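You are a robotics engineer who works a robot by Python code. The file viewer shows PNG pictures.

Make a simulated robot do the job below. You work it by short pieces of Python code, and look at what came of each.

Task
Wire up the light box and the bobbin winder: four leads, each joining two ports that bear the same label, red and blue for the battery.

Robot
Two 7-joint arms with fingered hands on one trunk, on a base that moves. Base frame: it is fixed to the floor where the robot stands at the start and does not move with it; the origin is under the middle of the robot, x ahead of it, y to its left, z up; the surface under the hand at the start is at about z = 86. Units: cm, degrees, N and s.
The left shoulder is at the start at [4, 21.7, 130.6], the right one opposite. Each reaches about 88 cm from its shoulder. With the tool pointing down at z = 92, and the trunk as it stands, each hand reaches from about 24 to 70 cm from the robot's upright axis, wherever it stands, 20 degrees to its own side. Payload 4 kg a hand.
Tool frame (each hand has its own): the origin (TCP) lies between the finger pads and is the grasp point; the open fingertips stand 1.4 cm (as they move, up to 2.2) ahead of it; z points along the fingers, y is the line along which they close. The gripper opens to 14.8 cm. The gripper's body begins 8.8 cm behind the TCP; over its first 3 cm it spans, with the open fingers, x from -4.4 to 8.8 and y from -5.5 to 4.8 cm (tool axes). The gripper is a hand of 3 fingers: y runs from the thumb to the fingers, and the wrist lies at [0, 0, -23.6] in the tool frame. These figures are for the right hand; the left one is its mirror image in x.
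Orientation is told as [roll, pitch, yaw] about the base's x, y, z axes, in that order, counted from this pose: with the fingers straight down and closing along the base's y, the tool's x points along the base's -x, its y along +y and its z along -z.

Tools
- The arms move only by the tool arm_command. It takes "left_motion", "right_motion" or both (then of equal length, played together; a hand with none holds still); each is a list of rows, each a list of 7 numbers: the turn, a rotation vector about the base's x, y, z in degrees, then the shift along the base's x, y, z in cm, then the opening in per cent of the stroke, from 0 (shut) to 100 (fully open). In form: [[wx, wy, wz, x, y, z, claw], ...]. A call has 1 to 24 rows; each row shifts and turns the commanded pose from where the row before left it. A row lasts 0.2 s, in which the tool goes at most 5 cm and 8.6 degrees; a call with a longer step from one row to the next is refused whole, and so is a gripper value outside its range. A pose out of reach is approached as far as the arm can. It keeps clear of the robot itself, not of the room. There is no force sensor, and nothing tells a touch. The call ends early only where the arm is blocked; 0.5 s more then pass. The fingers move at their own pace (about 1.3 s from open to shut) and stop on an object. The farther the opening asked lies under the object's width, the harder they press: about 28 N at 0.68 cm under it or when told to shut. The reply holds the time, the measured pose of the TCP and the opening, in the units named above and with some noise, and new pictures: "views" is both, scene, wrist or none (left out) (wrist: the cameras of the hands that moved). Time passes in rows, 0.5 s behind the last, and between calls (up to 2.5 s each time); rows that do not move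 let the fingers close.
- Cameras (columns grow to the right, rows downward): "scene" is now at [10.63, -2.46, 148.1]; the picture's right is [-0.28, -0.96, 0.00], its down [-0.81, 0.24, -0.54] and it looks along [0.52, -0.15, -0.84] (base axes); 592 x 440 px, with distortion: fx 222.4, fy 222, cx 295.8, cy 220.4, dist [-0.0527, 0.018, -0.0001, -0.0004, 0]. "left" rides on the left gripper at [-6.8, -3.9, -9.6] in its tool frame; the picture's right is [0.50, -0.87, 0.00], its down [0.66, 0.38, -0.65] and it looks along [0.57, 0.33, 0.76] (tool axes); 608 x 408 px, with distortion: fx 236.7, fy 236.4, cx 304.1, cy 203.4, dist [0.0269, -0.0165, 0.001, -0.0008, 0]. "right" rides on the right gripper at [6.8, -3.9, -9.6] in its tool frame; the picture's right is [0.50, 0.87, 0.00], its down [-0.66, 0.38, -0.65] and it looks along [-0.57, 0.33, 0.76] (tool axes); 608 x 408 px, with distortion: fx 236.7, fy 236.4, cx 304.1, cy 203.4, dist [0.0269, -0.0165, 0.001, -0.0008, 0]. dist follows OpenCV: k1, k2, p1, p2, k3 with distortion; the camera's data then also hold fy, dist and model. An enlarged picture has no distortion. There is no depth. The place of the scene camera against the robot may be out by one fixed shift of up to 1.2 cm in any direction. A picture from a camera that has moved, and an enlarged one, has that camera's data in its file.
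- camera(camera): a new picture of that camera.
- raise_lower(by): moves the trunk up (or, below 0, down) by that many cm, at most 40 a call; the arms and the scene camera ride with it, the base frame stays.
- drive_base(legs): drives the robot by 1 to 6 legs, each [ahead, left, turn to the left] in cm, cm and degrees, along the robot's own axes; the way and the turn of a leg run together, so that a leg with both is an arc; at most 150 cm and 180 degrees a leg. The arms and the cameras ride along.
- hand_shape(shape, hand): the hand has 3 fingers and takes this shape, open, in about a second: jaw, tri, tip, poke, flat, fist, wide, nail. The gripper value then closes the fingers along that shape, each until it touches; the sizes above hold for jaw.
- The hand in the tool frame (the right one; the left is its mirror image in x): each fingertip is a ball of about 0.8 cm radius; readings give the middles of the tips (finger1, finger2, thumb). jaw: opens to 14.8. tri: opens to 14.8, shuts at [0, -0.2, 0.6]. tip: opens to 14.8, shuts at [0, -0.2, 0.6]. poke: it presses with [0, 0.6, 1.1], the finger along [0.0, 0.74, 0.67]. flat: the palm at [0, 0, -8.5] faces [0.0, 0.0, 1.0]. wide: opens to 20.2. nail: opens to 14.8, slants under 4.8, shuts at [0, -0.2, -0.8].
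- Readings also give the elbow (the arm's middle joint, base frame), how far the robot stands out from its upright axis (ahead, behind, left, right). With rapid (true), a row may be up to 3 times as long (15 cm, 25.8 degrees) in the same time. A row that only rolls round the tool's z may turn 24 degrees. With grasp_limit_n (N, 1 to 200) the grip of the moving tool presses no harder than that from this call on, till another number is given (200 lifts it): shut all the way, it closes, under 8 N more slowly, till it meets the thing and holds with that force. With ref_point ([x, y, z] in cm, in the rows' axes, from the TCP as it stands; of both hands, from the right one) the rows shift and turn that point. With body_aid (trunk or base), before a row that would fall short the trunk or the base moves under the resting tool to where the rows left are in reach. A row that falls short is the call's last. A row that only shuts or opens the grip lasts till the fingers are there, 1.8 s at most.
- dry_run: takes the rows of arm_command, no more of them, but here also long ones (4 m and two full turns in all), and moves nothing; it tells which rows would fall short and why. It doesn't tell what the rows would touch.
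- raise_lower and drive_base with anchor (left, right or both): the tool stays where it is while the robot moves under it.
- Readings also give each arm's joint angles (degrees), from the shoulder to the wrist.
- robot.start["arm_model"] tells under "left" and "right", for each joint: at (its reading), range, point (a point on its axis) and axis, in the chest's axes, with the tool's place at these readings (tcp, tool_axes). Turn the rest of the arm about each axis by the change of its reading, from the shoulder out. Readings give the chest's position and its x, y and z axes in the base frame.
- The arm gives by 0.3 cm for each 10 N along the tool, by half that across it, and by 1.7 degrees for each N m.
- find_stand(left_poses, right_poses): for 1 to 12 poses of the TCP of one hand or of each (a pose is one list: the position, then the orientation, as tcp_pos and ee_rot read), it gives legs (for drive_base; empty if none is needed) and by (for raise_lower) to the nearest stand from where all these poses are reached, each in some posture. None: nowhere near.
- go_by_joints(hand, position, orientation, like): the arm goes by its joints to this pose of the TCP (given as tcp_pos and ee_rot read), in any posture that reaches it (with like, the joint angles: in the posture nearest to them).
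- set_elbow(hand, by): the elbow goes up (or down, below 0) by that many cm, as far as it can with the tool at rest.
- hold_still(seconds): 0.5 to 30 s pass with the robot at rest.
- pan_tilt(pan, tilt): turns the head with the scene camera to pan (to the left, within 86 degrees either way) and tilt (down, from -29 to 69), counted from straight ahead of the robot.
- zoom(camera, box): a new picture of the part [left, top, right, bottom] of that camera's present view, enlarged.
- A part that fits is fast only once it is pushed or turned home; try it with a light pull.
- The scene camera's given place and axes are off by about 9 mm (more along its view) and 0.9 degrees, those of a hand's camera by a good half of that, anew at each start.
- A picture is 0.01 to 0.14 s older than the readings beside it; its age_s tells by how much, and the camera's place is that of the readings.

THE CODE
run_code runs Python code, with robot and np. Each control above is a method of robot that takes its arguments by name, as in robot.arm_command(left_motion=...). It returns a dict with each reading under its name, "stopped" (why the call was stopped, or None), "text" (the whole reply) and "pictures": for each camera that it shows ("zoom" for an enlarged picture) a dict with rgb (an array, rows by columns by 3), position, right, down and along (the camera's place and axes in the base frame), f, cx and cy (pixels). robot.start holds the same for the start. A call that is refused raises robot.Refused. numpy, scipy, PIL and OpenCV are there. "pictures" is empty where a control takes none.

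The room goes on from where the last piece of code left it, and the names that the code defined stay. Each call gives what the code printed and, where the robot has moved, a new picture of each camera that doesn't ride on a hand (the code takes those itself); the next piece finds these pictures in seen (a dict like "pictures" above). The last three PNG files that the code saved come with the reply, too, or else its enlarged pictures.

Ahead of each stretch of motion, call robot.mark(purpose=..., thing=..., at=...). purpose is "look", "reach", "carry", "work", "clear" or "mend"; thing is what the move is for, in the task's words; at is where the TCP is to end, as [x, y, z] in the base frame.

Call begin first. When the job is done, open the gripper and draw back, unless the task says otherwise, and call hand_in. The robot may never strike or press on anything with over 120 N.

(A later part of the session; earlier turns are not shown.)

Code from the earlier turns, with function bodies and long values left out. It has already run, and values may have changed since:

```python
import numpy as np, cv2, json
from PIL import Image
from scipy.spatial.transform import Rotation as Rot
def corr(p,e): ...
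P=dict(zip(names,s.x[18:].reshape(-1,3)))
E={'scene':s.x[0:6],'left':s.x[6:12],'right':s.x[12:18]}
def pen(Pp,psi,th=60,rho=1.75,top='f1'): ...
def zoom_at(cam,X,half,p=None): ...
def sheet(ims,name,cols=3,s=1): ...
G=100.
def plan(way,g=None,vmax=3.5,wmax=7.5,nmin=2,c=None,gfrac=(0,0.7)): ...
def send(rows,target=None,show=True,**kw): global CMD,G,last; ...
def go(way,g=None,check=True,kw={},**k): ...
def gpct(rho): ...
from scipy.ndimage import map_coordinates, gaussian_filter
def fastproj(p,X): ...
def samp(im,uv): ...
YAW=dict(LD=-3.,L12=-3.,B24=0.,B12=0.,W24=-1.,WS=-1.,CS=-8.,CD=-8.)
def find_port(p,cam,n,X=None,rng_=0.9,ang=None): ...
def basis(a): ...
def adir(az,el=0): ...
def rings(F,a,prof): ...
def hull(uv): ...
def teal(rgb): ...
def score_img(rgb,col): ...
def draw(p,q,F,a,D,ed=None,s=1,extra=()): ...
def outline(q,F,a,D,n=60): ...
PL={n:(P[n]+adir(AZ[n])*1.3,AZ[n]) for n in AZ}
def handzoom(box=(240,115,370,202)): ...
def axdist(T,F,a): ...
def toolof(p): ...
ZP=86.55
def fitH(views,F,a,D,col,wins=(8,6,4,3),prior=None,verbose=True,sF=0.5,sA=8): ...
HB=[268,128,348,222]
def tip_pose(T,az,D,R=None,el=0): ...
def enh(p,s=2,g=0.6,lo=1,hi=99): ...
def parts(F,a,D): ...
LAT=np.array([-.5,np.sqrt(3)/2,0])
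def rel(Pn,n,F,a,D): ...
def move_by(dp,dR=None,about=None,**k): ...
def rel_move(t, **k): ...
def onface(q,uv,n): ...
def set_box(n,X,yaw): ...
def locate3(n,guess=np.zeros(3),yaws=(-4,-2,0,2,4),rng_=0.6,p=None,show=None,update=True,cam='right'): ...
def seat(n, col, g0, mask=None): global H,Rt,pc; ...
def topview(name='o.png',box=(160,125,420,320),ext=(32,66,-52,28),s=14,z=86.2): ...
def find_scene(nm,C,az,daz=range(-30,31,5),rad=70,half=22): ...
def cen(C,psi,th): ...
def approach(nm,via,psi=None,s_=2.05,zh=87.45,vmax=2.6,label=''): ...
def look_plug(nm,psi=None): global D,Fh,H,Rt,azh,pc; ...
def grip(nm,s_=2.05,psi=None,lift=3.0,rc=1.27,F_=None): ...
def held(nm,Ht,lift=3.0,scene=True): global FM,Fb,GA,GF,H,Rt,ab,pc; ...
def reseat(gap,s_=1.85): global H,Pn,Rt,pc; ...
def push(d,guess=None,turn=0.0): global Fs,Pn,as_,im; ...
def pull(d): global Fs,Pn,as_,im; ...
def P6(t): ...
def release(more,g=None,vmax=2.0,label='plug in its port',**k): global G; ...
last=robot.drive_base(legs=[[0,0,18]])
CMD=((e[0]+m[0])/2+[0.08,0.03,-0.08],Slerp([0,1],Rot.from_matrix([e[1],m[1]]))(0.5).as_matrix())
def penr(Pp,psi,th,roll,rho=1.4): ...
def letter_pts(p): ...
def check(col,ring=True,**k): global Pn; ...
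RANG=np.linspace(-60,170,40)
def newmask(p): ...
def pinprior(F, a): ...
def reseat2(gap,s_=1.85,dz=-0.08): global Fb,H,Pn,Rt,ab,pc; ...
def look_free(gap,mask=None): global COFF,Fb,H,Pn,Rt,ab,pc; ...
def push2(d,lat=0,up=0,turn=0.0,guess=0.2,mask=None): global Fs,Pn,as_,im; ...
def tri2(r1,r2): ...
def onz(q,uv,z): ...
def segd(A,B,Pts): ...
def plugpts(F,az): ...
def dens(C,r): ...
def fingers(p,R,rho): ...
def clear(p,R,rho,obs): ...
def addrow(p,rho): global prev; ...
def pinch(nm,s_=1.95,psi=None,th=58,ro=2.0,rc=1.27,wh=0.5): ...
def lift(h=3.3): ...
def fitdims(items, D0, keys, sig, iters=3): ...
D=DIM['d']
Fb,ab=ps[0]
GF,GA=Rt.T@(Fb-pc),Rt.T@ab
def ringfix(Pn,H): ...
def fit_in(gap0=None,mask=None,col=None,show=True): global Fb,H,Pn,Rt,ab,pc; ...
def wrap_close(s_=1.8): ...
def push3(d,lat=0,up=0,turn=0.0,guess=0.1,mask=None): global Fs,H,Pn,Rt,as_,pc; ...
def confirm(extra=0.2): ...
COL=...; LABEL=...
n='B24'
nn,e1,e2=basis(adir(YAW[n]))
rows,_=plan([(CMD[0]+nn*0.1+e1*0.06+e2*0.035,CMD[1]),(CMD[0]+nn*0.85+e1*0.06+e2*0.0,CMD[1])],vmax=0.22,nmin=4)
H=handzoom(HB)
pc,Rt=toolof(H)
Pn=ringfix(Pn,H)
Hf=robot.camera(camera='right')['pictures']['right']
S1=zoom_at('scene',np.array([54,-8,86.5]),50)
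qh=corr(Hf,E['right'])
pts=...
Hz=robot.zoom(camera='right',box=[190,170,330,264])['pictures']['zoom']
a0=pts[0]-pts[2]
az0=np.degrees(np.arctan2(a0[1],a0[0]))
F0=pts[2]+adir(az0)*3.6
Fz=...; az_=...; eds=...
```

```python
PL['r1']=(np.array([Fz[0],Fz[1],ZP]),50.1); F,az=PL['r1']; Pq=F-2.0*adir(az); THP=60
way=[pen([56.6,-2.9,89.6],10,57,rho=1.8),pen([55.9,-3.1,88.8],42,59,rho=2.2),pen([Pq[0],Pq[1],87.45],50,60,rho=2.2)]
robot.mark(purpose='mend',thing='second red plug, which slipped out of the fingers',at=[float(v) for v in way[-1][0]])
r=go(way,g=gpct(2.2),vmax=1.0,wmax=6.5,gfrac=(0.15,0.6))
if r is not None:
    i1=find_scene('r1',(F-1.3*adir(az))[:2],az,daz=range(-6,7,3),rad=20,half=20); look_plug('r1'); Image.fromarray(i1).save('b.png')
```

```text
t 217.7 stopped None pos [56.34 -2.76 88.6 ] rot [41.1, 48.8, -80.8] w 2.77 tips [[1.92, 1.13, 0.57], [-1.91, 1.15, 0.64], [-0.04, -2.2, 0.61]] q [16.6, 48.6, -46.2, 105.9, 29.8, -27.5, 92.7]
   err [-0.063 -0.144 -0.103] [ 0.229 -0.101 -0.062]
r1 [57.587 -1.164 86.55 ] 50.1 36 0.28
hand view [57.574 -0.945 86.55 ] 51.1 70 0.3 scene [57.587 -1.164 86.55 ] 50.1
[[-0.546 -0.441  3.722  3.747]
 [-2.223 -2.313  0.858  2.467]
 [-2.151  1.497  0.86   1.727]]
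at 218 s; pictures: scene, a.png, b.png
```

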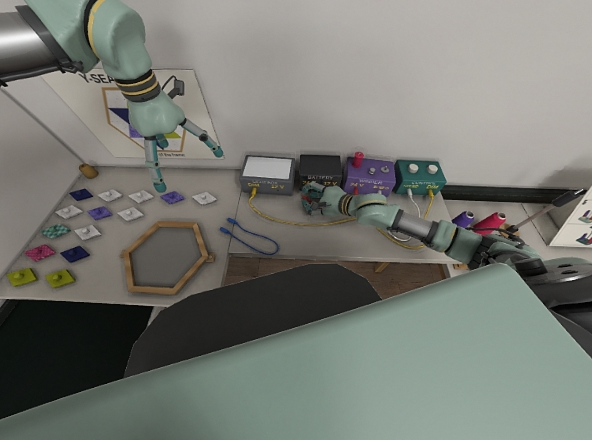

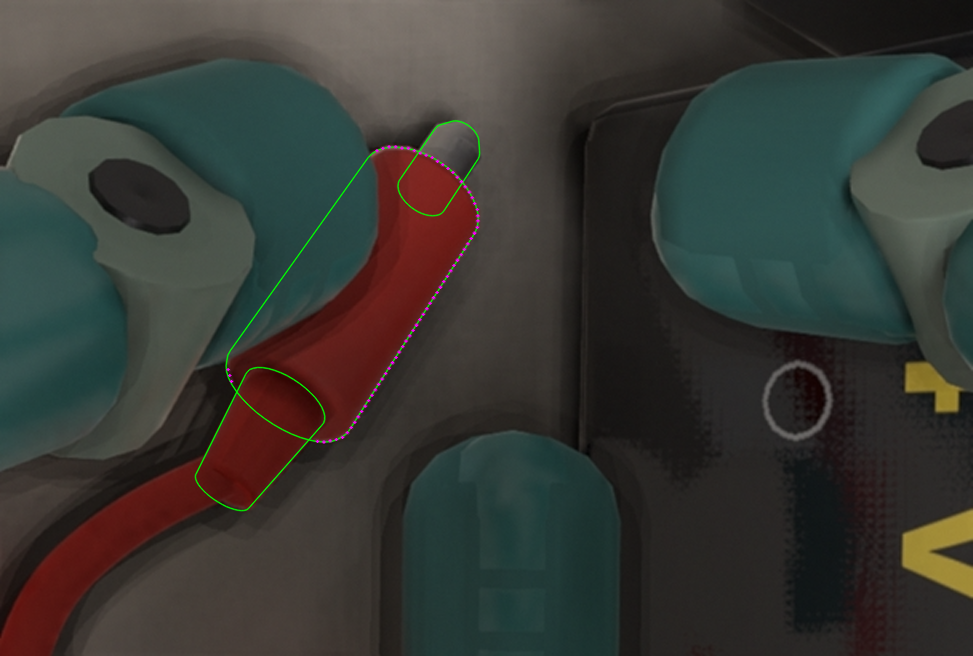

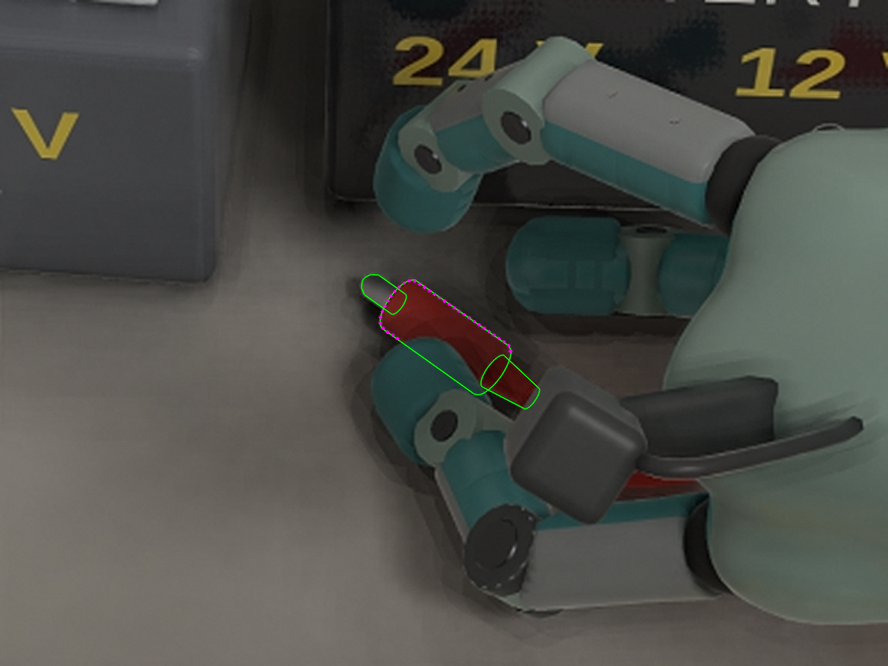

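```python
Ht,T=pinch('r1',s_=2.05,psi=52,th=60,ro=None,wh=0.7)
ok=abs(T[1,2]-T[2,2])<0.22 and np.linalg.norm(T[1]-T[2])>2.2
print(ok); Image.open('a.png').save('b.png')
if ok:
    t=(CMD[0]+[-0.6,-0.1,3.0],CMD[1]); robot.mark(purpose='carry',thing=LABEL,at=[float(v) for v in t[0]]); go([t],vmax=0.8)
    held('r1',Ht)
```

```text
open tips [[1.92, 1.13, 0.57], [-1.83, 1.13, 0.67], [-0.06, -1.97, 0.51]]
t 220.6 stopped None pos [55.99 -2.56 87.71] rot [40.9, 48.4, -78.8] w 1.21 tips [[0.73, 0.55, 0.39], [-1.24, 0.95, 0.46], [-0.02, -1.23, 0.66]] q [18.1, 49.1, -49.2, 103.9, 30.9, -24.3, 89.9]
   err [-0.173 -0.096  0.029] [-0.186 -0.041  0.088]
tips [[56.56 -2.   88.3 ]
 [57.19 -3.37 86.96]
 [55.32 -1.71 86.83]] apart 2.51
True
t 222.3 stopped None pos [55.6  -2.59 90.69] rot [40.8, 48.6, -78.8] w 1.07 tips [[0.68, 0.4, 0.36], [-1.13, 0.82, 0.55], [-0.06, -1.28, 0.6]] q [18.2, 51.1, -47.4, 109.7, 32.8, -29.6, 92.8]
   err [ 0.037 -0.026  0.009] [-0.003  0.062  0.163]
fit [56.909 -1.264 89.442 48.39  -2.102] [{'body': (64, 0.43), 'pin': (10, 0.98), 'rel': (45, 0.66)}] sd [0.022 0.009 0.016 0.323 0.491]
lat -0.010911452245749605 GF [-0.03   0.119  2.342] GA [0.377 0.289 0.88 ]
[[-1.396  0.034  1.601  1.602]
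 [-1.79  -1.268  0.321  1.308]
 [-1.949  1.08   0.177  1.094]]
at 222 s; pictures: scene, b.png, a.png
```

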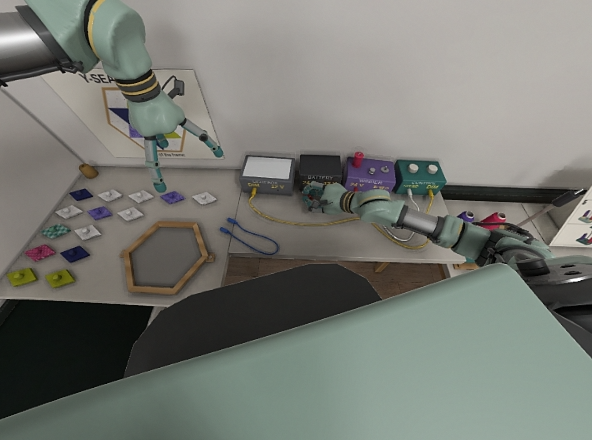

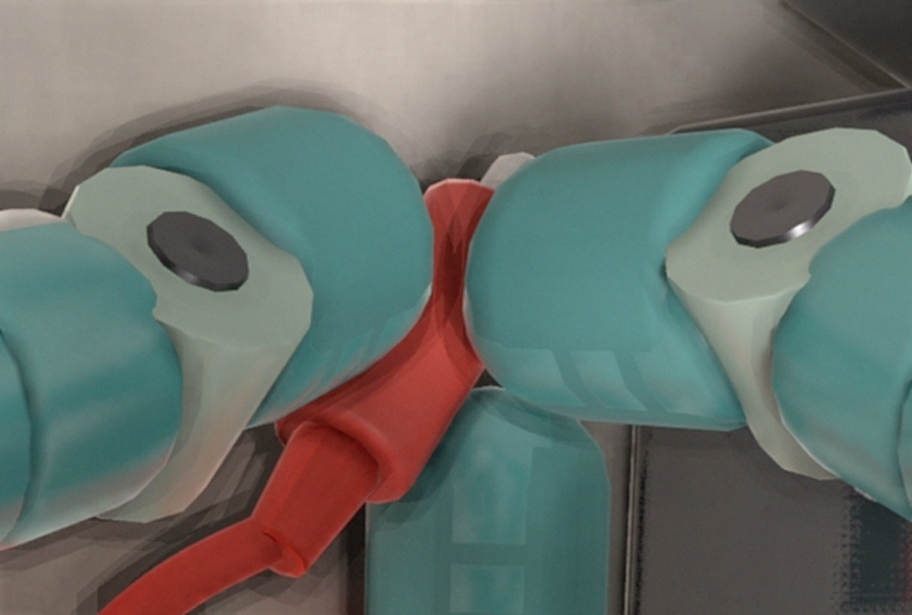

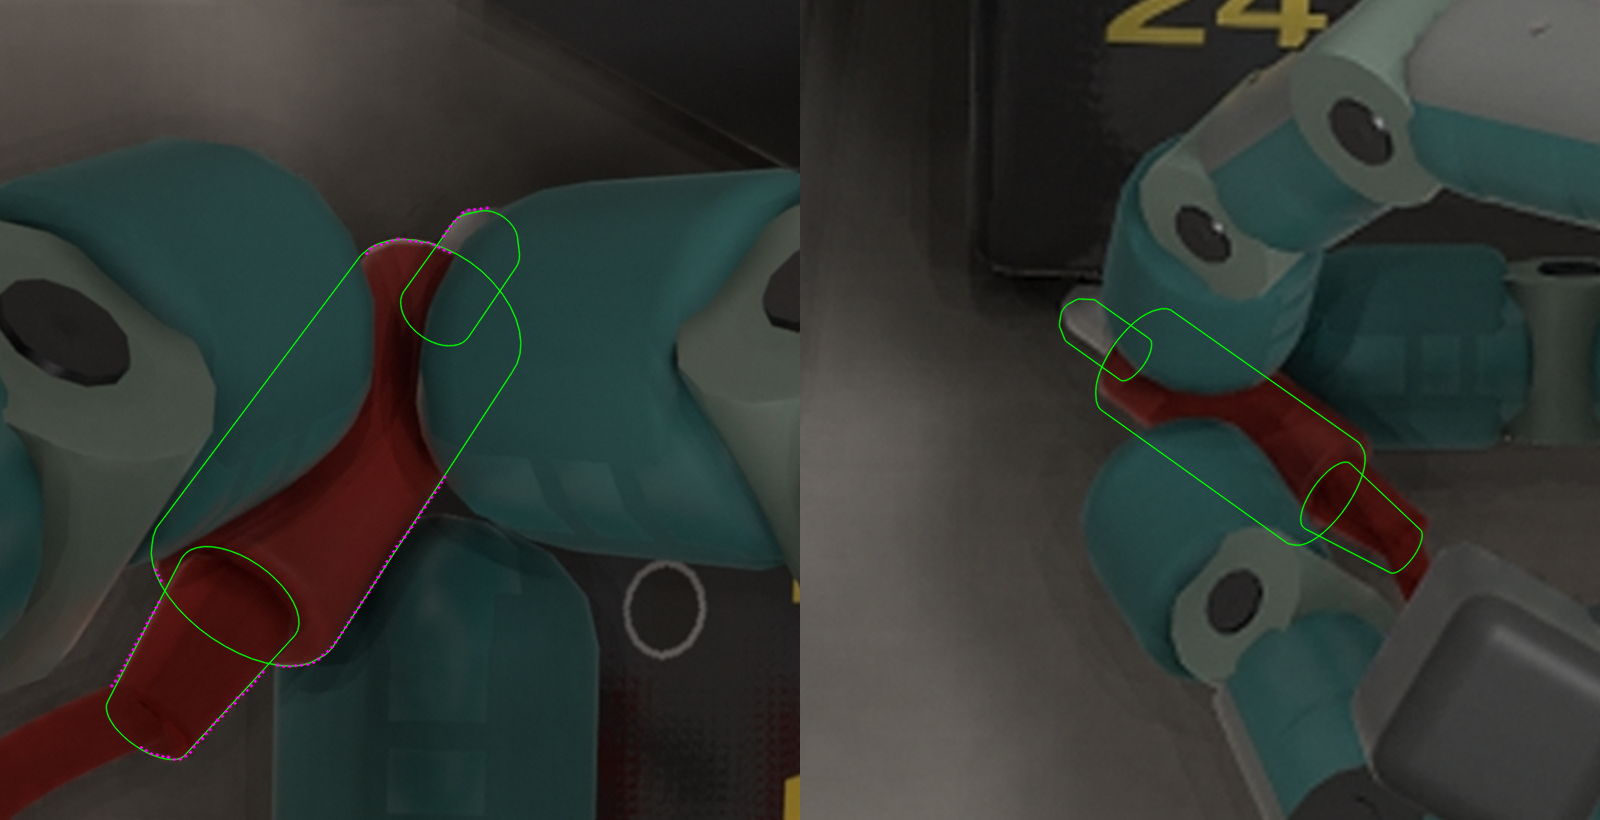

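```python
way=[tip_pose([58.4,-2.2,89.4],18,D),tip_pose(P[n]-nn*0.6+[0,-0.1,0],YAW[n],D)]
robot.mark(purpose='carry',thing='second red plug to the battery 24 V port',at=[float(v) for v in way[-1][0]])
r=go(way,vmax=1.0,wmax=6.5)
if r is not None: check('r')
```

```text
t 224.8 stopped None pos [56.81 -2.87 89.92] rot [43.5, 49.8, -125.4] w 1.19 tips [[0.59, 0.34, 0.27], [-1.24, 0.9, 0.5], [-0.01, -1.17, 0.44]] q [1.8, 9.4, -22.4, 112.3, -10.7, -72.8, 124.1]
   err [-0.003  0.021 -0.114] [-0.037 -0.252  0.165]
locate B24 [60.595 -2.996 88.852] yaw -0.2 pts 255 med 0.004
moved in hand [ 0.221  0.02  -0.143] [ 4.11  -0.544 -1.785] 59
tip (ahead,left,up), axis (left,up): [-0.87   0.083  0.379] [2.474 3.937]
ring True 0.357 6.5 -> [-0.867  0.108  0.366] [2.474 3.937]
at 225 s; pictures: scene, a.png
```

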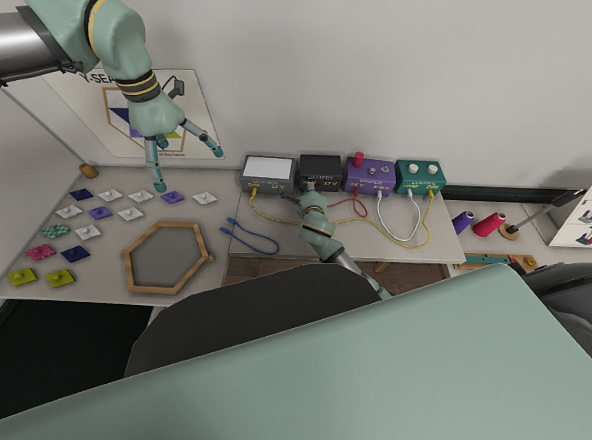

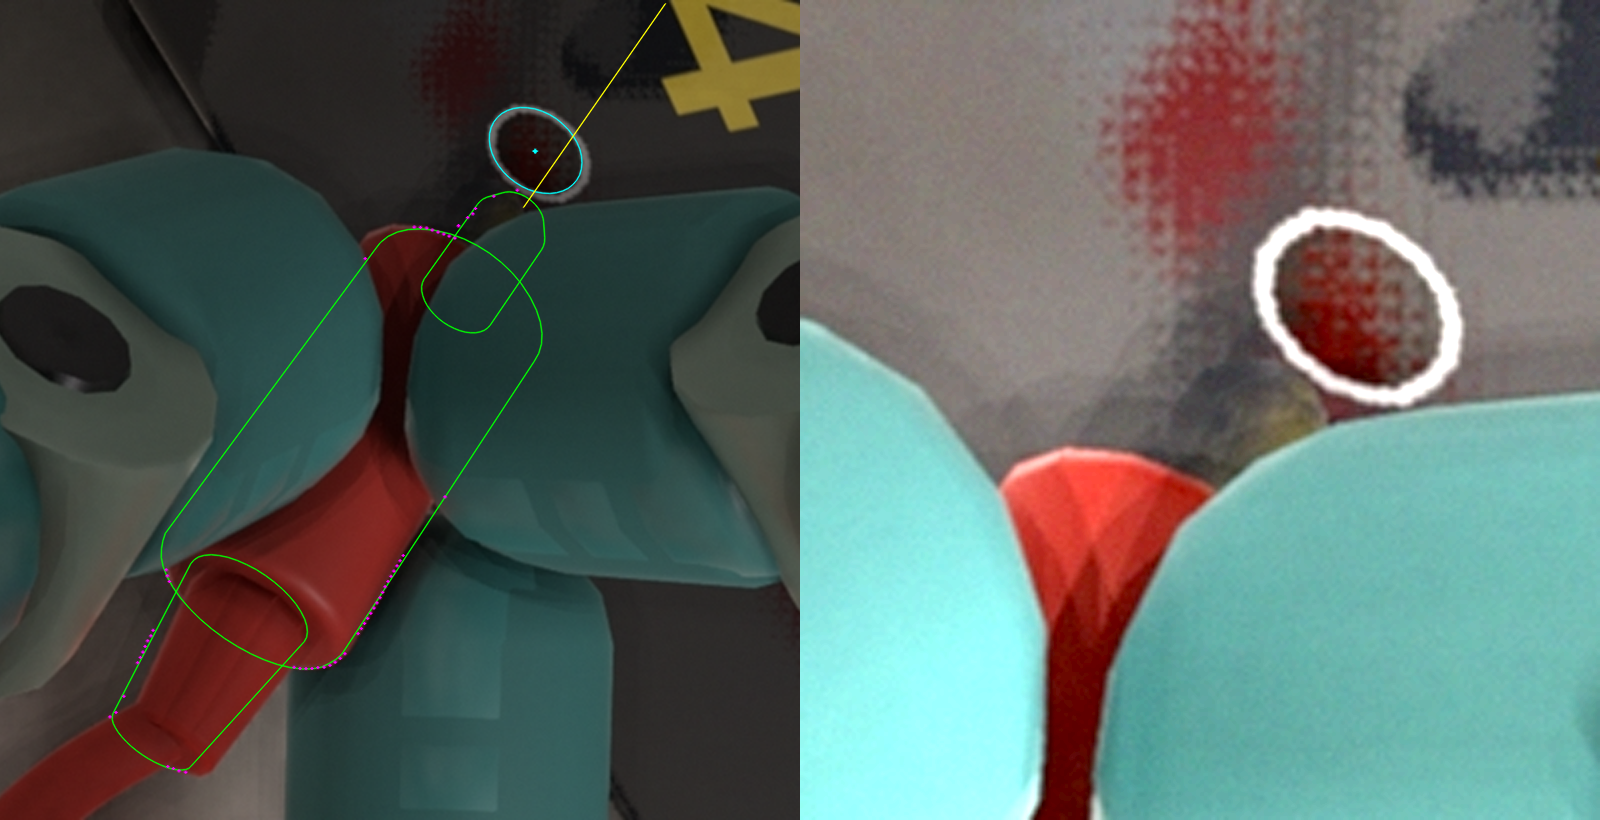

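```python
print(LAT)
def fmask(H):
    m=teal(H['rgb']); yy,xx=np.mgrid[:m.shape[0],:m.shape[1]]; m[(yy>262)&(xx>232)&(xx<420)&(yy>235+(xx-290)*0.45)]=0
    return cv2.dilate(m.astype(np.uint8),np.ones((5,5),np.uint8))
def fit_held(pin=0.3,sl=0.05,col=None):
    global Fb,ab,GF,GA
    col=col or COL; q=corr(H,E['right']); H['fm']=fmask(H); T=np.array(last['right_fingertips'])@Rt.T+pc; M=(T[1]+T[2])/2
    a0=Rt@GA; az0=np.degrees(np.arctan2(a0[1],a0[0])); el0=np.degrees(np.arcsin(a0[2])); F0=pc+Rt@GF; o0=axdist(M[None],F0,a0)[0]
    S=gaussian_filter(score_img(H['rgb'],col),1.8); gy,gx=np.gradient(S); m=1-H['fm'].astype(float); gx*=m; gy*=m; best=[]
    for dz in range(-9,10,3):
        for de in range(-9,10,3):
            a=adir(az0+dz,el0+de); _,f1_,f2_=basis(a)
            for ds in (-.3,-.2,-.1,0,.1,.2):
                for du in (-.08,0,.08,.16):
                    F=M-a*(o0[0]-ds)-f2_*(o0[2]+du); x,nr=outline(q,F,a,D,100); best.append((np.sqrt(np.clip(-(samp(gx,x)*nr[:,0]+samp(gy,x)*nr[:,1]),0,None)).mean(),tuple(F),tuple(a)))
    b=max(best); out=[]
    for s_ in (5.0,sl):
        F,a,eds=fitH([(H,'right')],np.array(b[1]),np.array(b[2]),dict(D,lp=pin),col,wins=(7,5,3),sF=0.3,sA=5,prior=lambda F,a:np.ones(4)*axdist(M[None],F,a)[0,1]/s_/2)
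        print('  sl',s_,'tips mid',axdist(M[None],F,a)[0,:3],'tip',*rel(Pn,n,F,a,D))
    Fb,ab=F,a; GF,GA=Rt.T@(Fb-pc),Rt.T@ab
    nn=adir(YAW[n]); im=draw(H,q,Fb,ab,D,eds[0],2,extra=fastproj(q,Pn))
    cv2.polylines(im,[np.round(((fastproj(q,rings(Pn,nn,[(0,0.357)]))+.5)*2-.5)*8).astype(np.int32)],True,(0,255,255),1,cv2.LINE_AA,3)
    sheet([im[:,200:1000],enh({'rgb':H['rgb'][0:205,230:430]},4,0.8,1,96)],'a.png',2)
    return rel(Pn,n,Fb,ab,D)
fit_held()
```

```text
[-0.5    0.866  0.   ]
fit [58.872 -2.853 88.821  7.449 -2.545] [{'body': (36, 0.75), 'pin': (0, 0), 'rel': (9, 0.65)}] sd [0.076 0.036 0.051 1.303 1.684]
  sl 5.0 tips mid [-2.042 -0.114  0.322] tip [-0.79   0.288 -0.087] [ 7.595 -2.544]
fit [58.944 -2.887 88.773  8.602 -0.927] [{'body': (38, 0.77), 'pin': (0, 0), 'rel': (11, 0.87)}] sd [0.04  0.02  0.028 0.817 1.03 ]
  sl 0.05 tips mid [-2.101 -0.029  0.425] tip [-0.72   0.273 -0.107] [ 8.743 -0.927]
at 225 s; pictures: a.png
```

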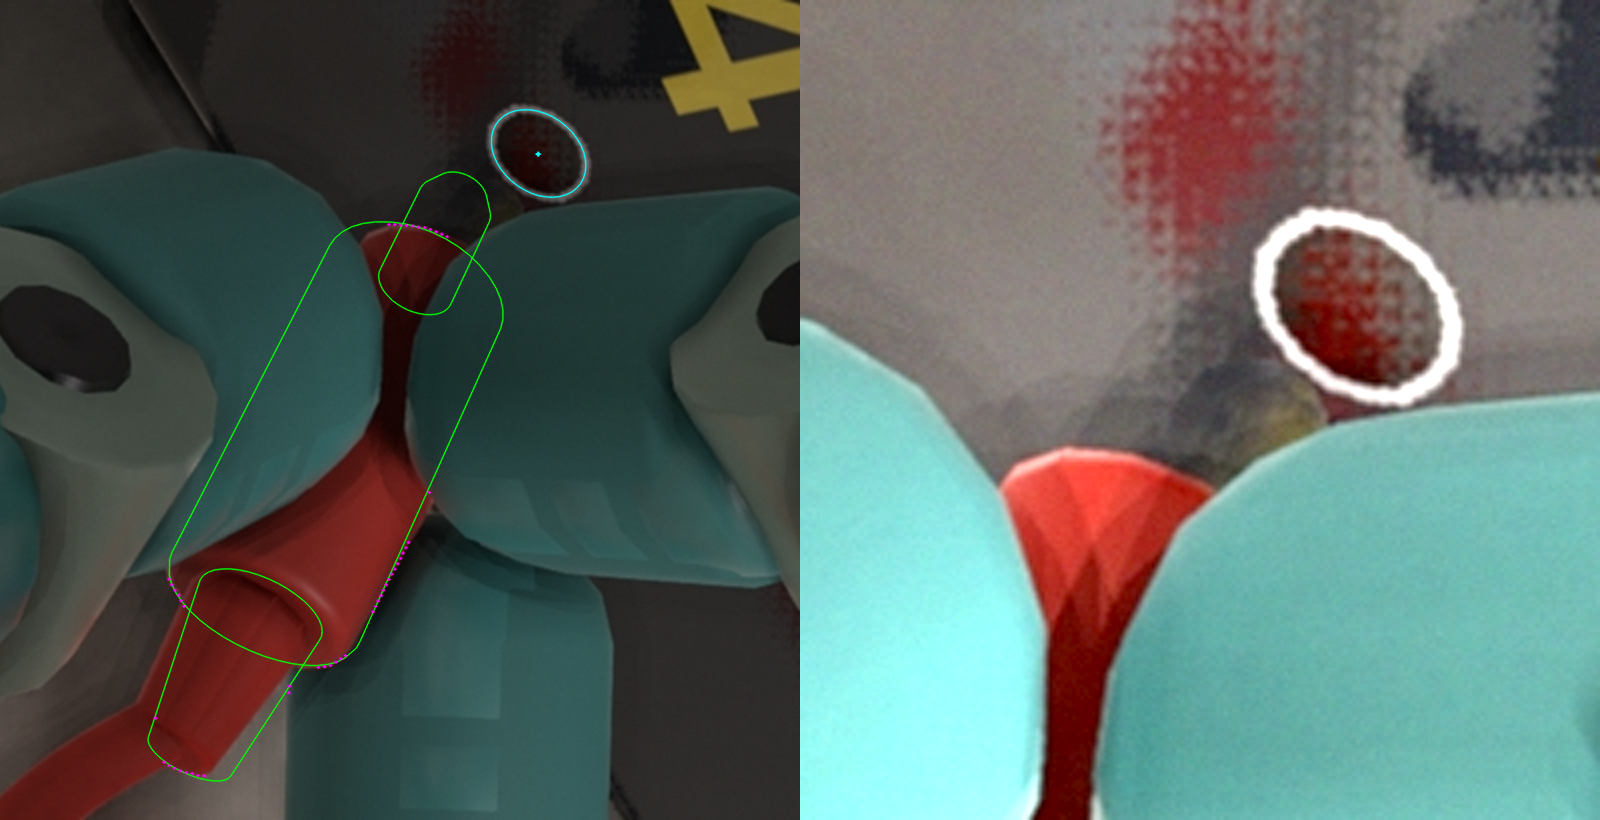

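```python
from scipy.optimize import minimize
def colmask(rgb,col):
    f=gaussian_filter(rgb.astype(float),(1,1,0)); r,g,b=f[...,0],f[...,1],f[...,2]; s=r+g+b+6
    return {'r':(r/s>0.5)&(r>18),'b':(b/s>0.47)&(b-r>12),'y':((r+g)/2-b)/s>0.2}[col]
def sil(q,F,a,shape,D):
    Pt=parts(F,a,D); m=np.zeros(shape,np.uint8)
    for k in ('body','rel'): cv2.fillConvexPoly(m,np.round(hull(fastproj(q,Pt[k]))*16).astype(np.int32),255,cv2.LINE_AA,4)
    return m/255.
def areafit(H,F0,a0,col,prior):
    q=corr(H,E['right']); cm=colmask(H['rgb'],col); fm=H['fm']>0; Wt=np.where(cm,1.,np.where(fm,0.,-1.))
    az0=np.degrees(np.arctan2(a0[1],a0[0])); el0=np.degrees(np.arcsin(a0[2])); C0=F0-a0*2.0
    def un(z): a=adir(az0+z[3]*20,el0+z[4]*20); return C0+z[:3]+a*2.0,a
    def cost(z): F,a=un(z); return -(sil(q,F,a,cm.shape,D)*Wt).sum()/100+np.sum(prior(F,a)**2)*0.3
    best=None
    for z0 in ([0,0,0,0,0],[0,0,0,.3,0],[0,0,0,-.3,0],[0,0,0,0,.3],[0,0,0,0,-.3]):
        r=minimize(cost,z0,method='Nelder-Mead',options=dict(initial_simplex=np.array(z0)+np.r_[np.zeros((1,5)),np.eye(5)*0.15],xatol=0.004,fatol=0.02,maxfev=500))
        if best is None or r.fun<best.fun: best=r
    return un(best.x)
def fit_held(pin=0.3,sl=0.05,col=None,inport=False):
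    global Fb,ab,GF,GA
    col=col or COL; q=corr(H,E['right']); H['fm']=fmask(H); T=np.array(last['right_fingertips'])@Rt.T+pc; M=(T[1]+T[2])/2; nn,e1,e2=basis(adir(YAW[n]))
    F1,a1=areafit(H,pc+Rt@GF,Rt@GA,col,lambda F,a:np.array([axdist(M[None],F,a)[0,1]/0.05]))
    for s_ in (5.0,sl):
        F,a,eds=fitH([(H,'right')],F1,a1,dict(D,lp=pin),col,wins=(4,3,3),sF=0.3,sA=5,prior=lambda F,a:np.ones(4)*axdist(M[None],F,a)[0,1]/s_/2)
        print('  sl',s_,'tips mid',axdist(M[None],F,a)[0,:3],'tip',*rel(Pn,n,F,a,D))
    Fb,ab=F,a; GF,GA=Rt.T@(Fb-pc),Rt.T@ab
    im=draw(H,q,Fb,ab,D,eds[0],2,extra=fastproj(q,Pn))
    cv2.polylines(im,[np.round(((fastproj(q,rings(Pn,nn,[(0,0.357)]))+.5)*2-.5)*8).astype(np.int32)],True,(0,255,255),1,cv2.LINE_AA,3)
    sheet([im[:,200:1000],enh({'rgb':H['rgb'][0:205,230:430]},4,0.8,1,96)],'a.png',2)
    return rel(Pn,n,Fb,ab,D)
GF,GA=np.array([-0.03,0.119,2.342]),np.array([0.377,0.289,0.88]); GA/=np.linalg.norm(GA)
fit_held()
```

```text
fit [58.826 -2.906 89.003  4.477  0.764] [{'body': (60, 0.28), 'pin': (0, 0), 'rel': (48, 0.5)}] sd [0.03  0.015 0.021 0.543 0.767]
  sl 5.0 tips mid [-1.964 -0.17   0.255] tip [-0.829  0.186  0.15 ] [4.648 0.764]
fit [58.876 -2.93  88.995  5.479  2.65 ] [{'body': (60, 0.28), 'pin': (0, 0), 'rel': (49, 0.71)}] sd [0.041 0.017 0.023 0.931 1.26 ]
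  sl 0.05 tips mid [-2.004 -0.106  0.331] tip [-0.782  0.178  0.173] [5.64  2.649]
at 225 s; pictures: a.png
```

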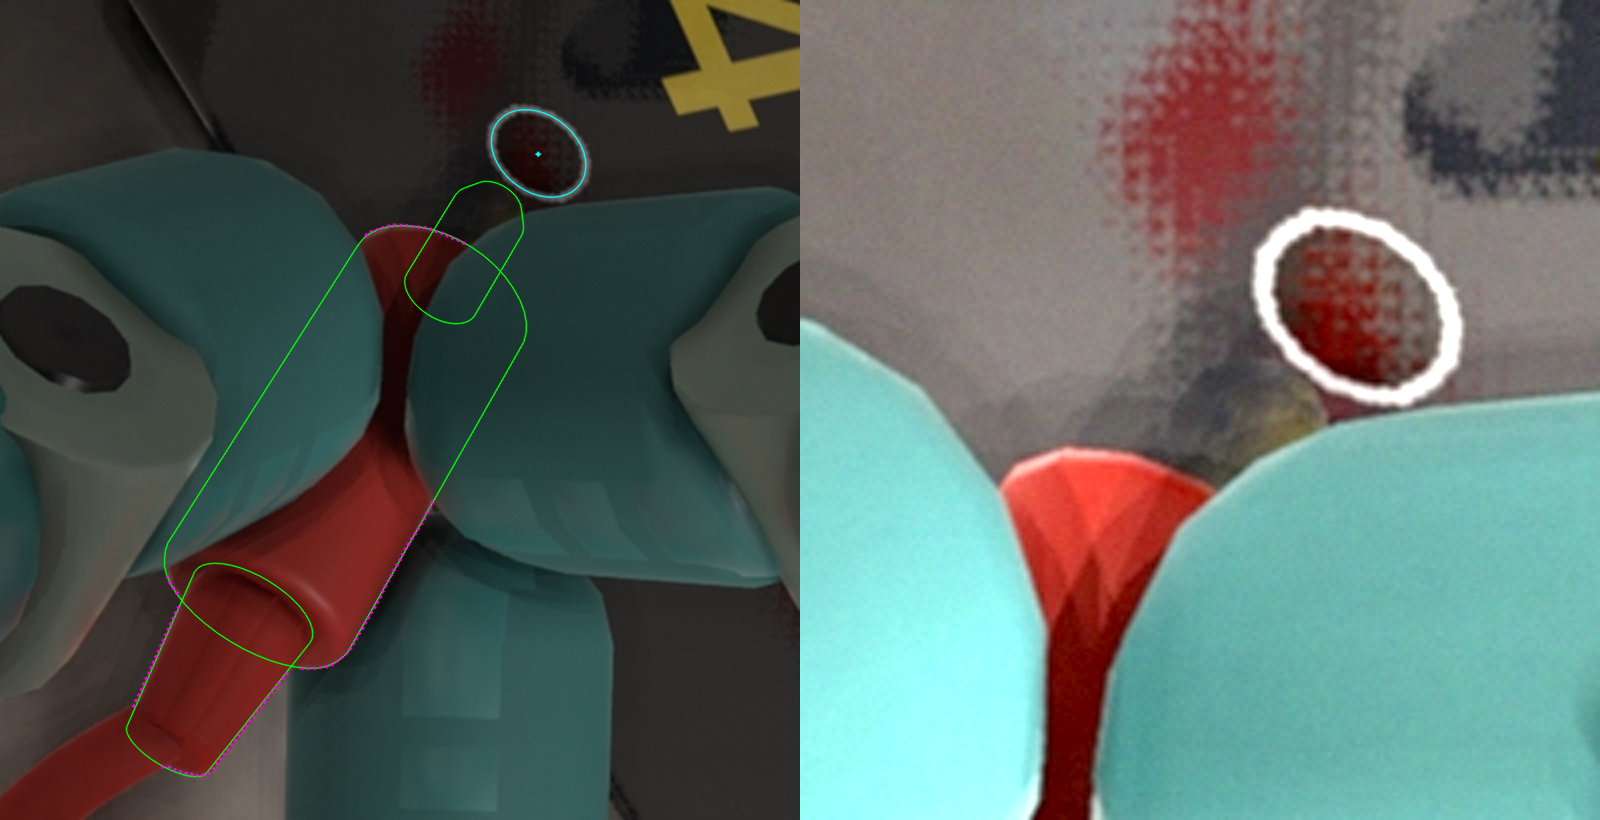

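```python
def look_held(**k):
    global Pn,H,pc,Rt
    Pn=locate3(n,yaws=(-1,0,1),update=False); H=handzoom(HB); pc,Rt=toolof(H)
    uv,r_,q_=find_port(H,'right',n,X=Pn,rng_=0.08,ang=RANG); print('ring',round(r_,3),round(q_,1)); Pn=ringfix(Pn,H)
    return fit_held(**k)
def nudge(d,axis=(0,0),**k):
    # shift the pin's tip by d (ahead,left,up) and turn the plug by axis (left,up) degrees about its tip
    nn,e1,e2=basis(adir(YAW[n])); dR=Rot.from_rotvec(np.radians(axis[0])*e2-np.radians(axis[1])*e1).as_matrix()
    return move_by(nn*d[0]+e1*d[1]+e2*d[2],dR,about=Fb+ab*D['lp']-pc,**dict(dict(vmax=0.25,wmax=1.8,nmin=3),**k))
robot.mark(purpose='work',thing='second red plug into the battery 24 V port',at=[float(v) for v in CMD[0]+nn*1.7])
nudge([0.62,-0.16,-0.15],(-5.5,-1.5)); look_held()
```

```text
t 227.2 stopped None pos [57.4  -2.79 89.93] rot [41.6, 48.8, -132.3] w 1.19 tips [[0.59, 0.34, 0.27], [-1.24, 0.9, 0.5], [-0.01, -1.17, 0.44]] q [3.4, 4.3, -20.4, 110.0, -13.3, -77.1, 125.5]
   err [-0.053 -0.031 -0.034] [-0.058 -0.155  0.207]
locate B24 [60.563 -2.959 88.761] yaw -0.18 pts 245 med 0.005
ring 0.355 4.8
fit [59.39  -2.959 88.798 -1.082 -0.807] [{'body': (60, 0.28), 'pin': (0, 0), 'rel': (48, 0.54)}] sd [0.028 0.017 0.022 0.549 0.778]
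  sl 5.0 tips mid [-1.963 -0.171  0.257] tip [-0.226  0.003  0.014] [-0.905 -0.807]
fit [59.453 -2.996 88.78   0.319  1.663] [{'body': (60, 0.25), 'pin': (0, 0), 'rel': (49, 0.8)}] sd [0.039 0.021 0.024 0.995 1.364]
  sl 0.05 tips mid [-2.015 -0.086  0.361] tip [-0.164 -0.011  0.037] [0.495 1.663]
at 227 s; pictures: scene, a.png
```

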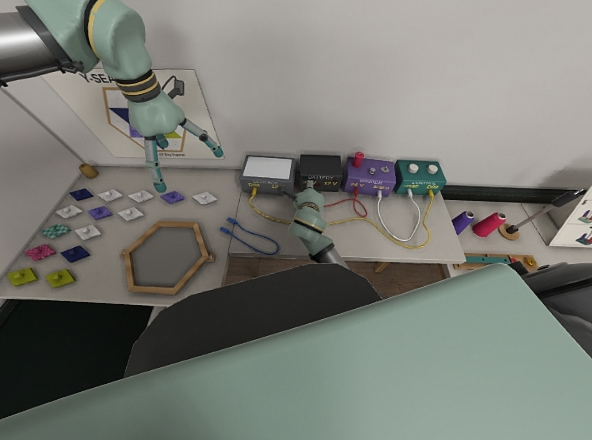

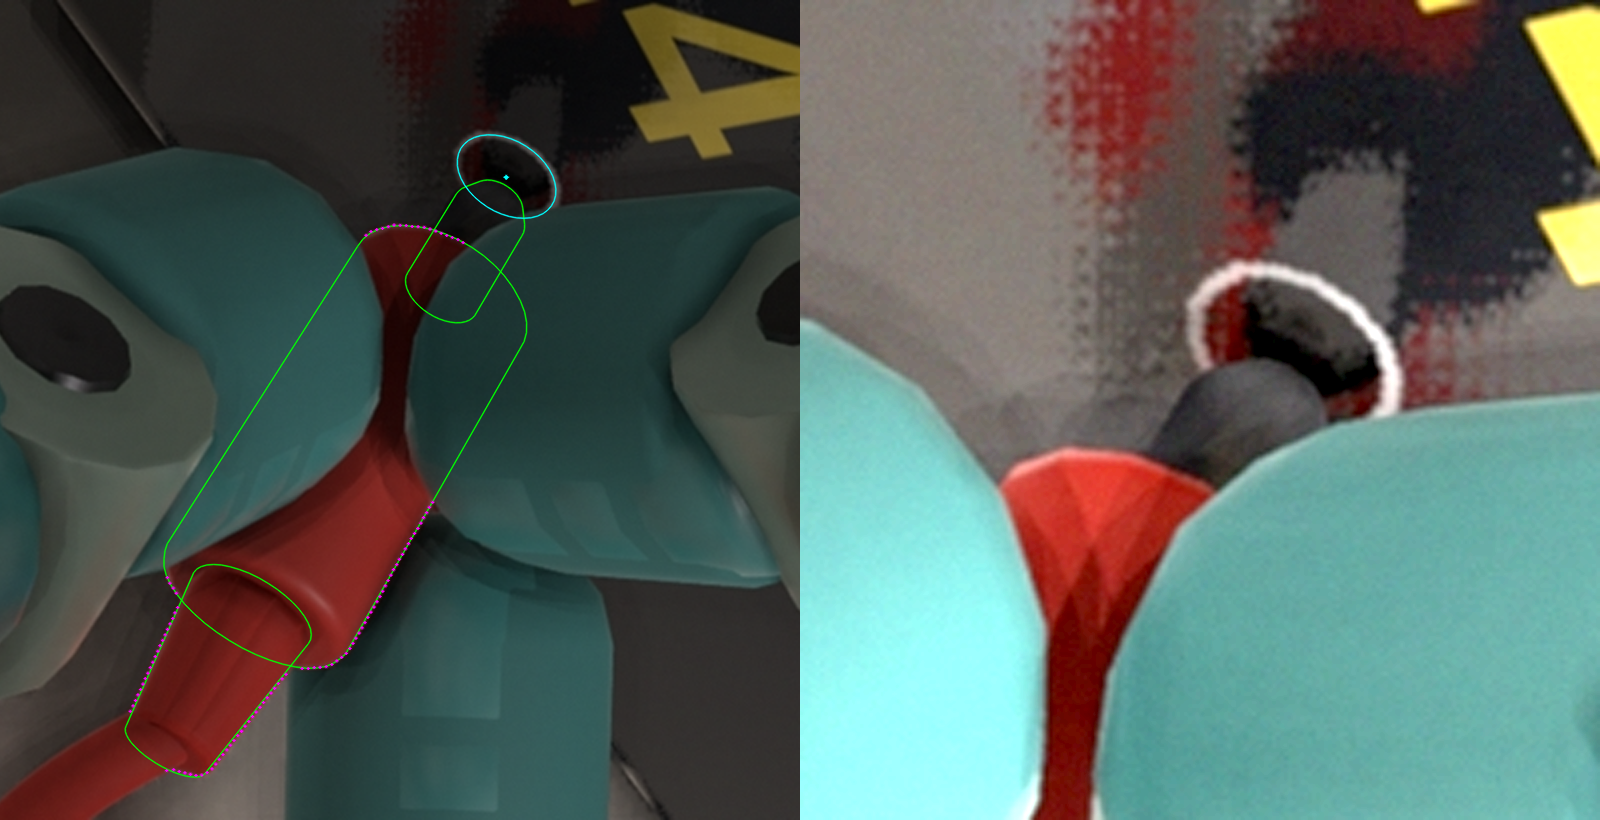

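```python
nudge([0.48,0.0,-0.02],nmin=3); look_held(pin=0.15)
```

```text
t 228.1 stopped None pos [57.75 -2.8  89.97] rot [41.6, 48.8, -132.3] w 1.27 tips [[0.69, 0.37, 0.3], [-1.2, 0.82, 0.6], [-0.01, -1.17, 0.44]] q [3.9, 4.3, -20.2, 109.4, -13.0, -76.9, 125.3]
   err [-0.183 -0.04   0.026] [-0.058 -0.155  0.207]
locate B24 [60.625 -2.974 88.765] yaw -0.15 pts 272 med 0.006
ring 0.347 2.2
fit [59.768 -2.962 88.742  0.116  1.755] [{'body': (68, 0.51), 'pin': (0, 0), 'rel': (49, 0.52)}] sd [0.028 0.018 0.021 0.648 0.977]
  sl 5.0 tips mid [-1.818 -0.17   0.396] tip [ 0.086  0.033 -0.005] [0.292 1.755]
fit [59.803 -2.983 88.734  1.061  3.432] [{'body': (67, 0.48), 'pin': (0, 0), 'rel': (50, 0.72)}] sd [0.038 0.019 0.022 1.1   1.534]
  sl 0.05 tips mid [-1.843 -0.117  0.46 ] tip [0.12  0.028 0.015] [1.235 3.43 ]
at 228 s; pictures: scene, a.png
```

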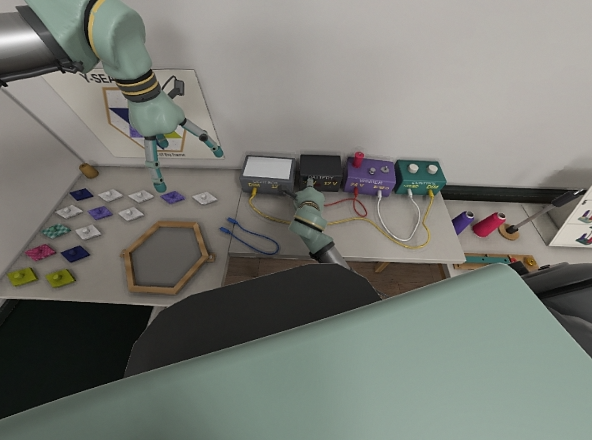

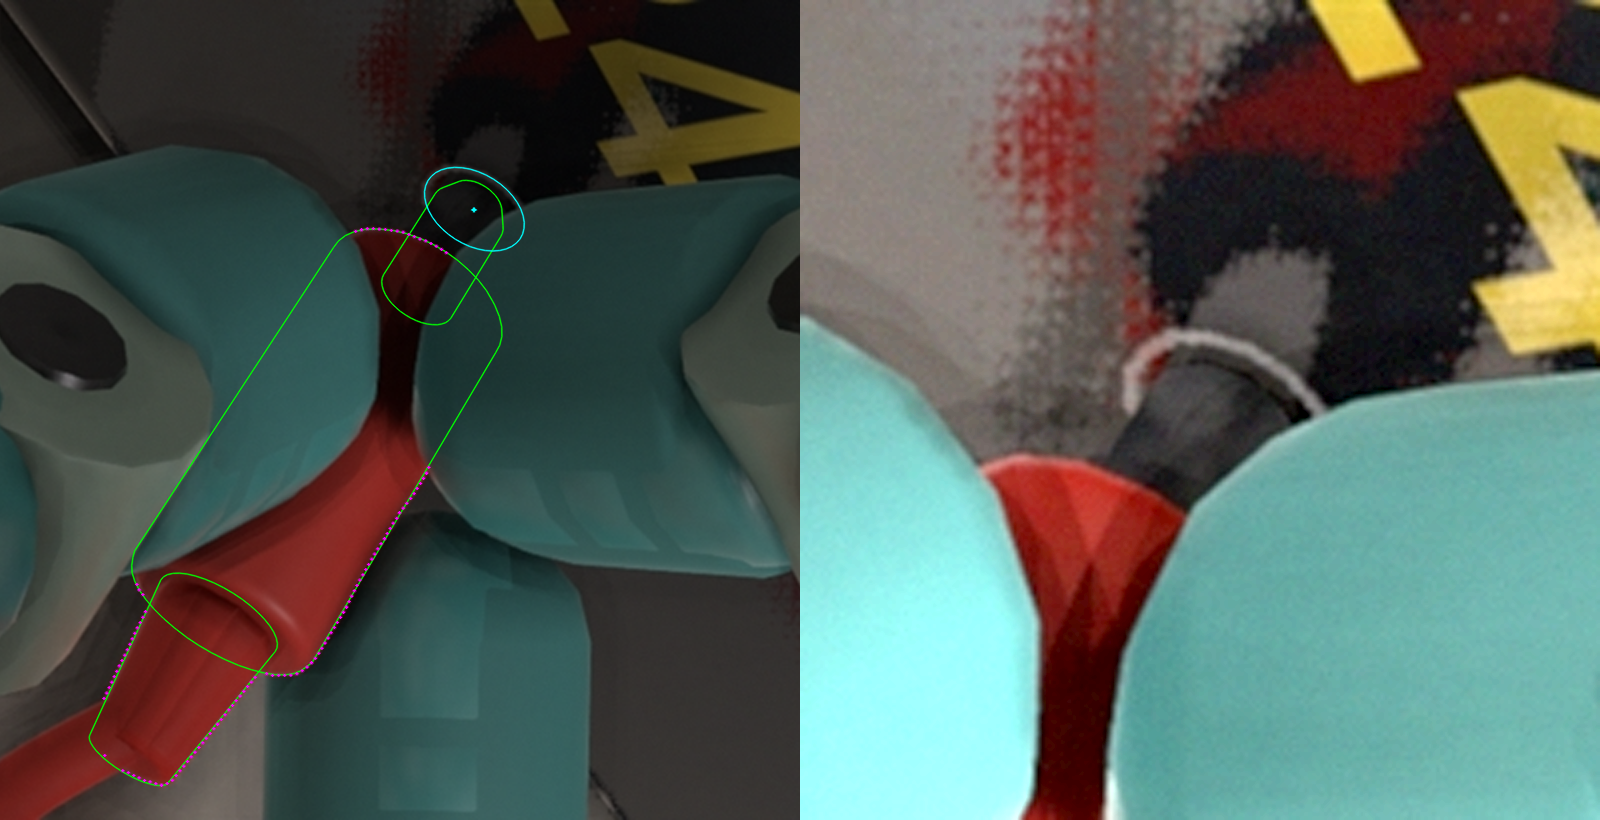

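```python
rows=[[0,0,0,0,0,0,G]]*2; send(rows,CMD,grasp_limit_n=11)
look_held(pin=0.15)
```

```text
t 229.0 stopped None pos [57.78 -2.77 89.96] rot [41.6, 48.8, -132.4] w 1.03 tips [[0.32, 0.3, 0.26], [-1.05, 0.88, 0.49], [0.02, -1.14, 0.51]] q [4.0, 4.3, -20.2, 109.3, -12.9, -76.9, 125.3]
   err [-0.153 -0.01   0.016] [-0.058 -0.155  0.107]
locate B24 [60.59  -2.993 88.761] yaw -0.11 pts 248 med 0.005
ring 0.34 3.2
fit [59.795 -2.986 88.757  0.362  0.708] [{'body': (42, 0.46), 'pin': (0, 0), 'rel': (52, 0.5)}] sd [0.029 0.018 0.023 0.67  0.964]
  sl 5.0 tips mid [-1.795 -0.113  0.431] tip [ 0.143  0.029 -0.007] [0.538 0.708]
fit [59.831 -3.004 88.738  1.286  1.993] [{'body': (44, 0.55), 'pin': (0, 0), 'rel': (49, 0.58)}] sd [0.034 0.018 0.021 0.917 1.235]
  sl 0.05 tips mid [-1.821 -0.065  0.491] tip [ 0.177  0.026 -0.005] [1.462 1.992]
at 229 s; pictures: scene, a.png
```

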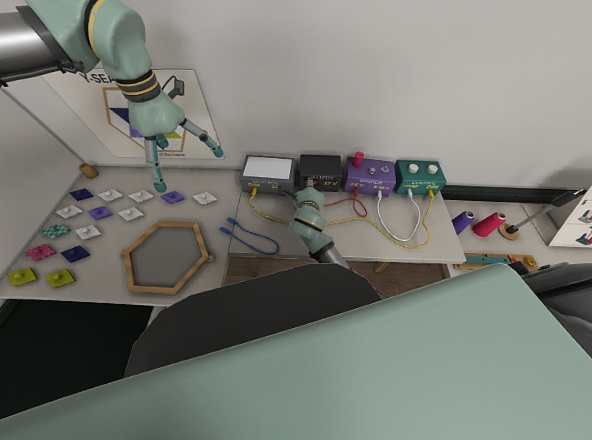

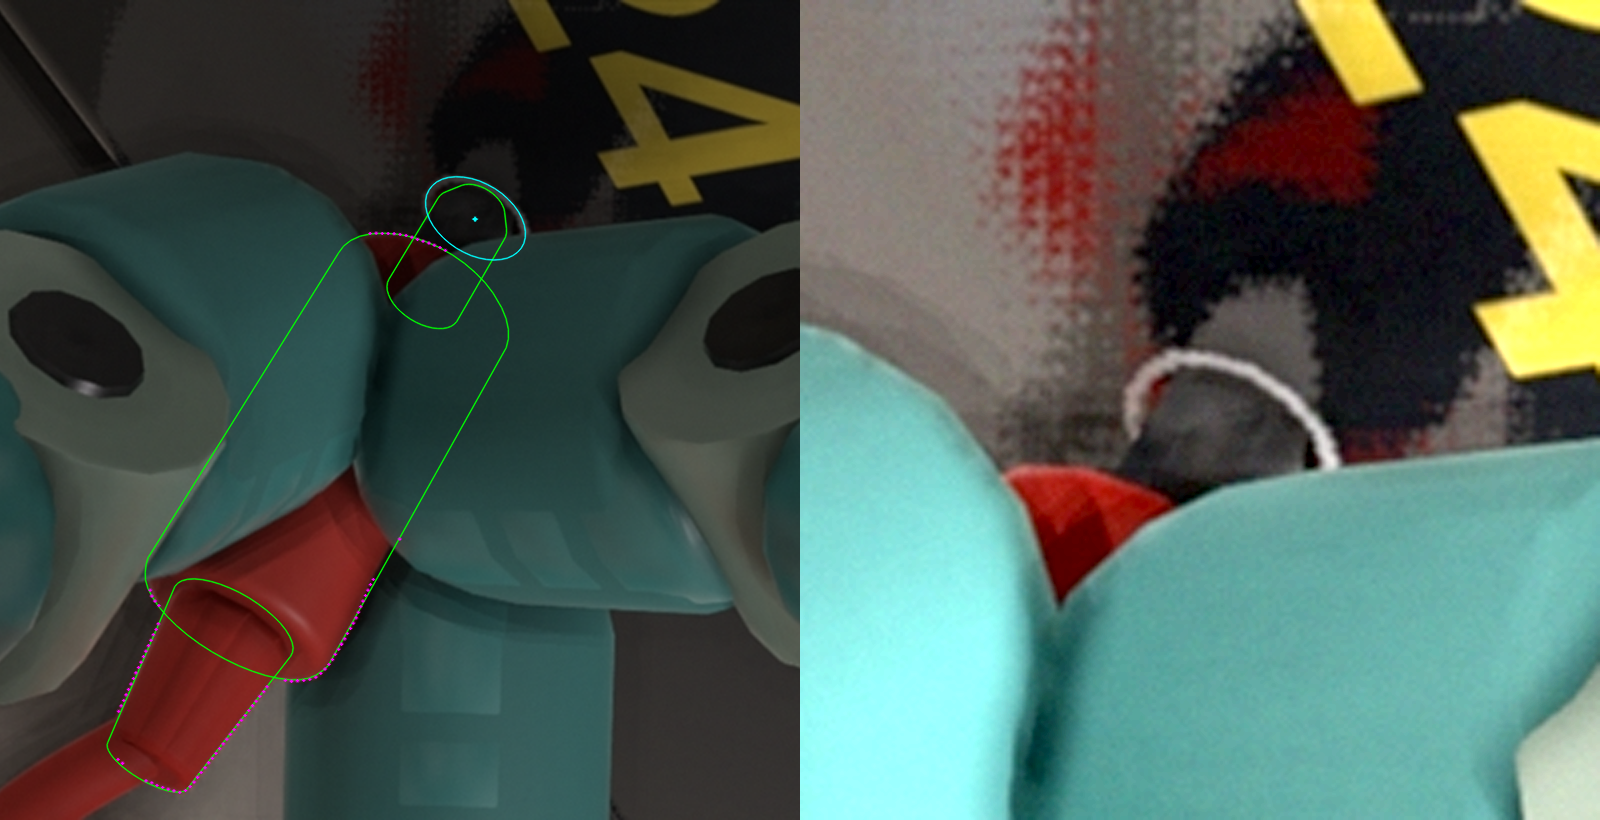

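```python
nudge([0.26,0.0,-0.04],nmin=2); look_held(pin=0.1)
```

```text
t 229.8 stopped None pos [58.12 -2.86 90.  ] rot [41.6, 48.7, -132.4] w 1.02 tips [[0.7, 0.35, 0.41], [-1.0, 0.55, 0.57], [-0.04, -1.02, 0.54]] q [4.3, 4.4, -20.0, 108.9, -12.8, -76.7, 125.2]
   err [-0.073 -0.099  0.096] [-0.131 -0.088  0.108]
locate B24 [60.661 -3.012 88.7  ] yaw -0.27 pts 229 med 0.006
ring 0.304 1.9
fit [60.087 -3.23  88.054 -0.546 11.226] [{'body': (28, 0.78), 'pin': (0, 0), 'rel': (35, 0.45)}] sd [0.071 0.085 0.11  1.957 3.024]
  sl 5.0 tips mid [-1.516  0.132  1.294] tip [ 0.349 -0.227 -0.463] [-0.363 11.154]
fit [60.016 -3.159 88.137 -1.986  8.802] [{'body': (25, 0.58), 'pin': (0, 0), 'rel': (37, 0.6)}] sd [0.034 0.05  0.067 1.359 2.03 ]
  sl 0.05 tips mid [-1.512  0.02   1.136] tip [ 0.285 -0.179 -0.419] [-1.788  8.767]
at 230 s; pictures: scene, a.png
```

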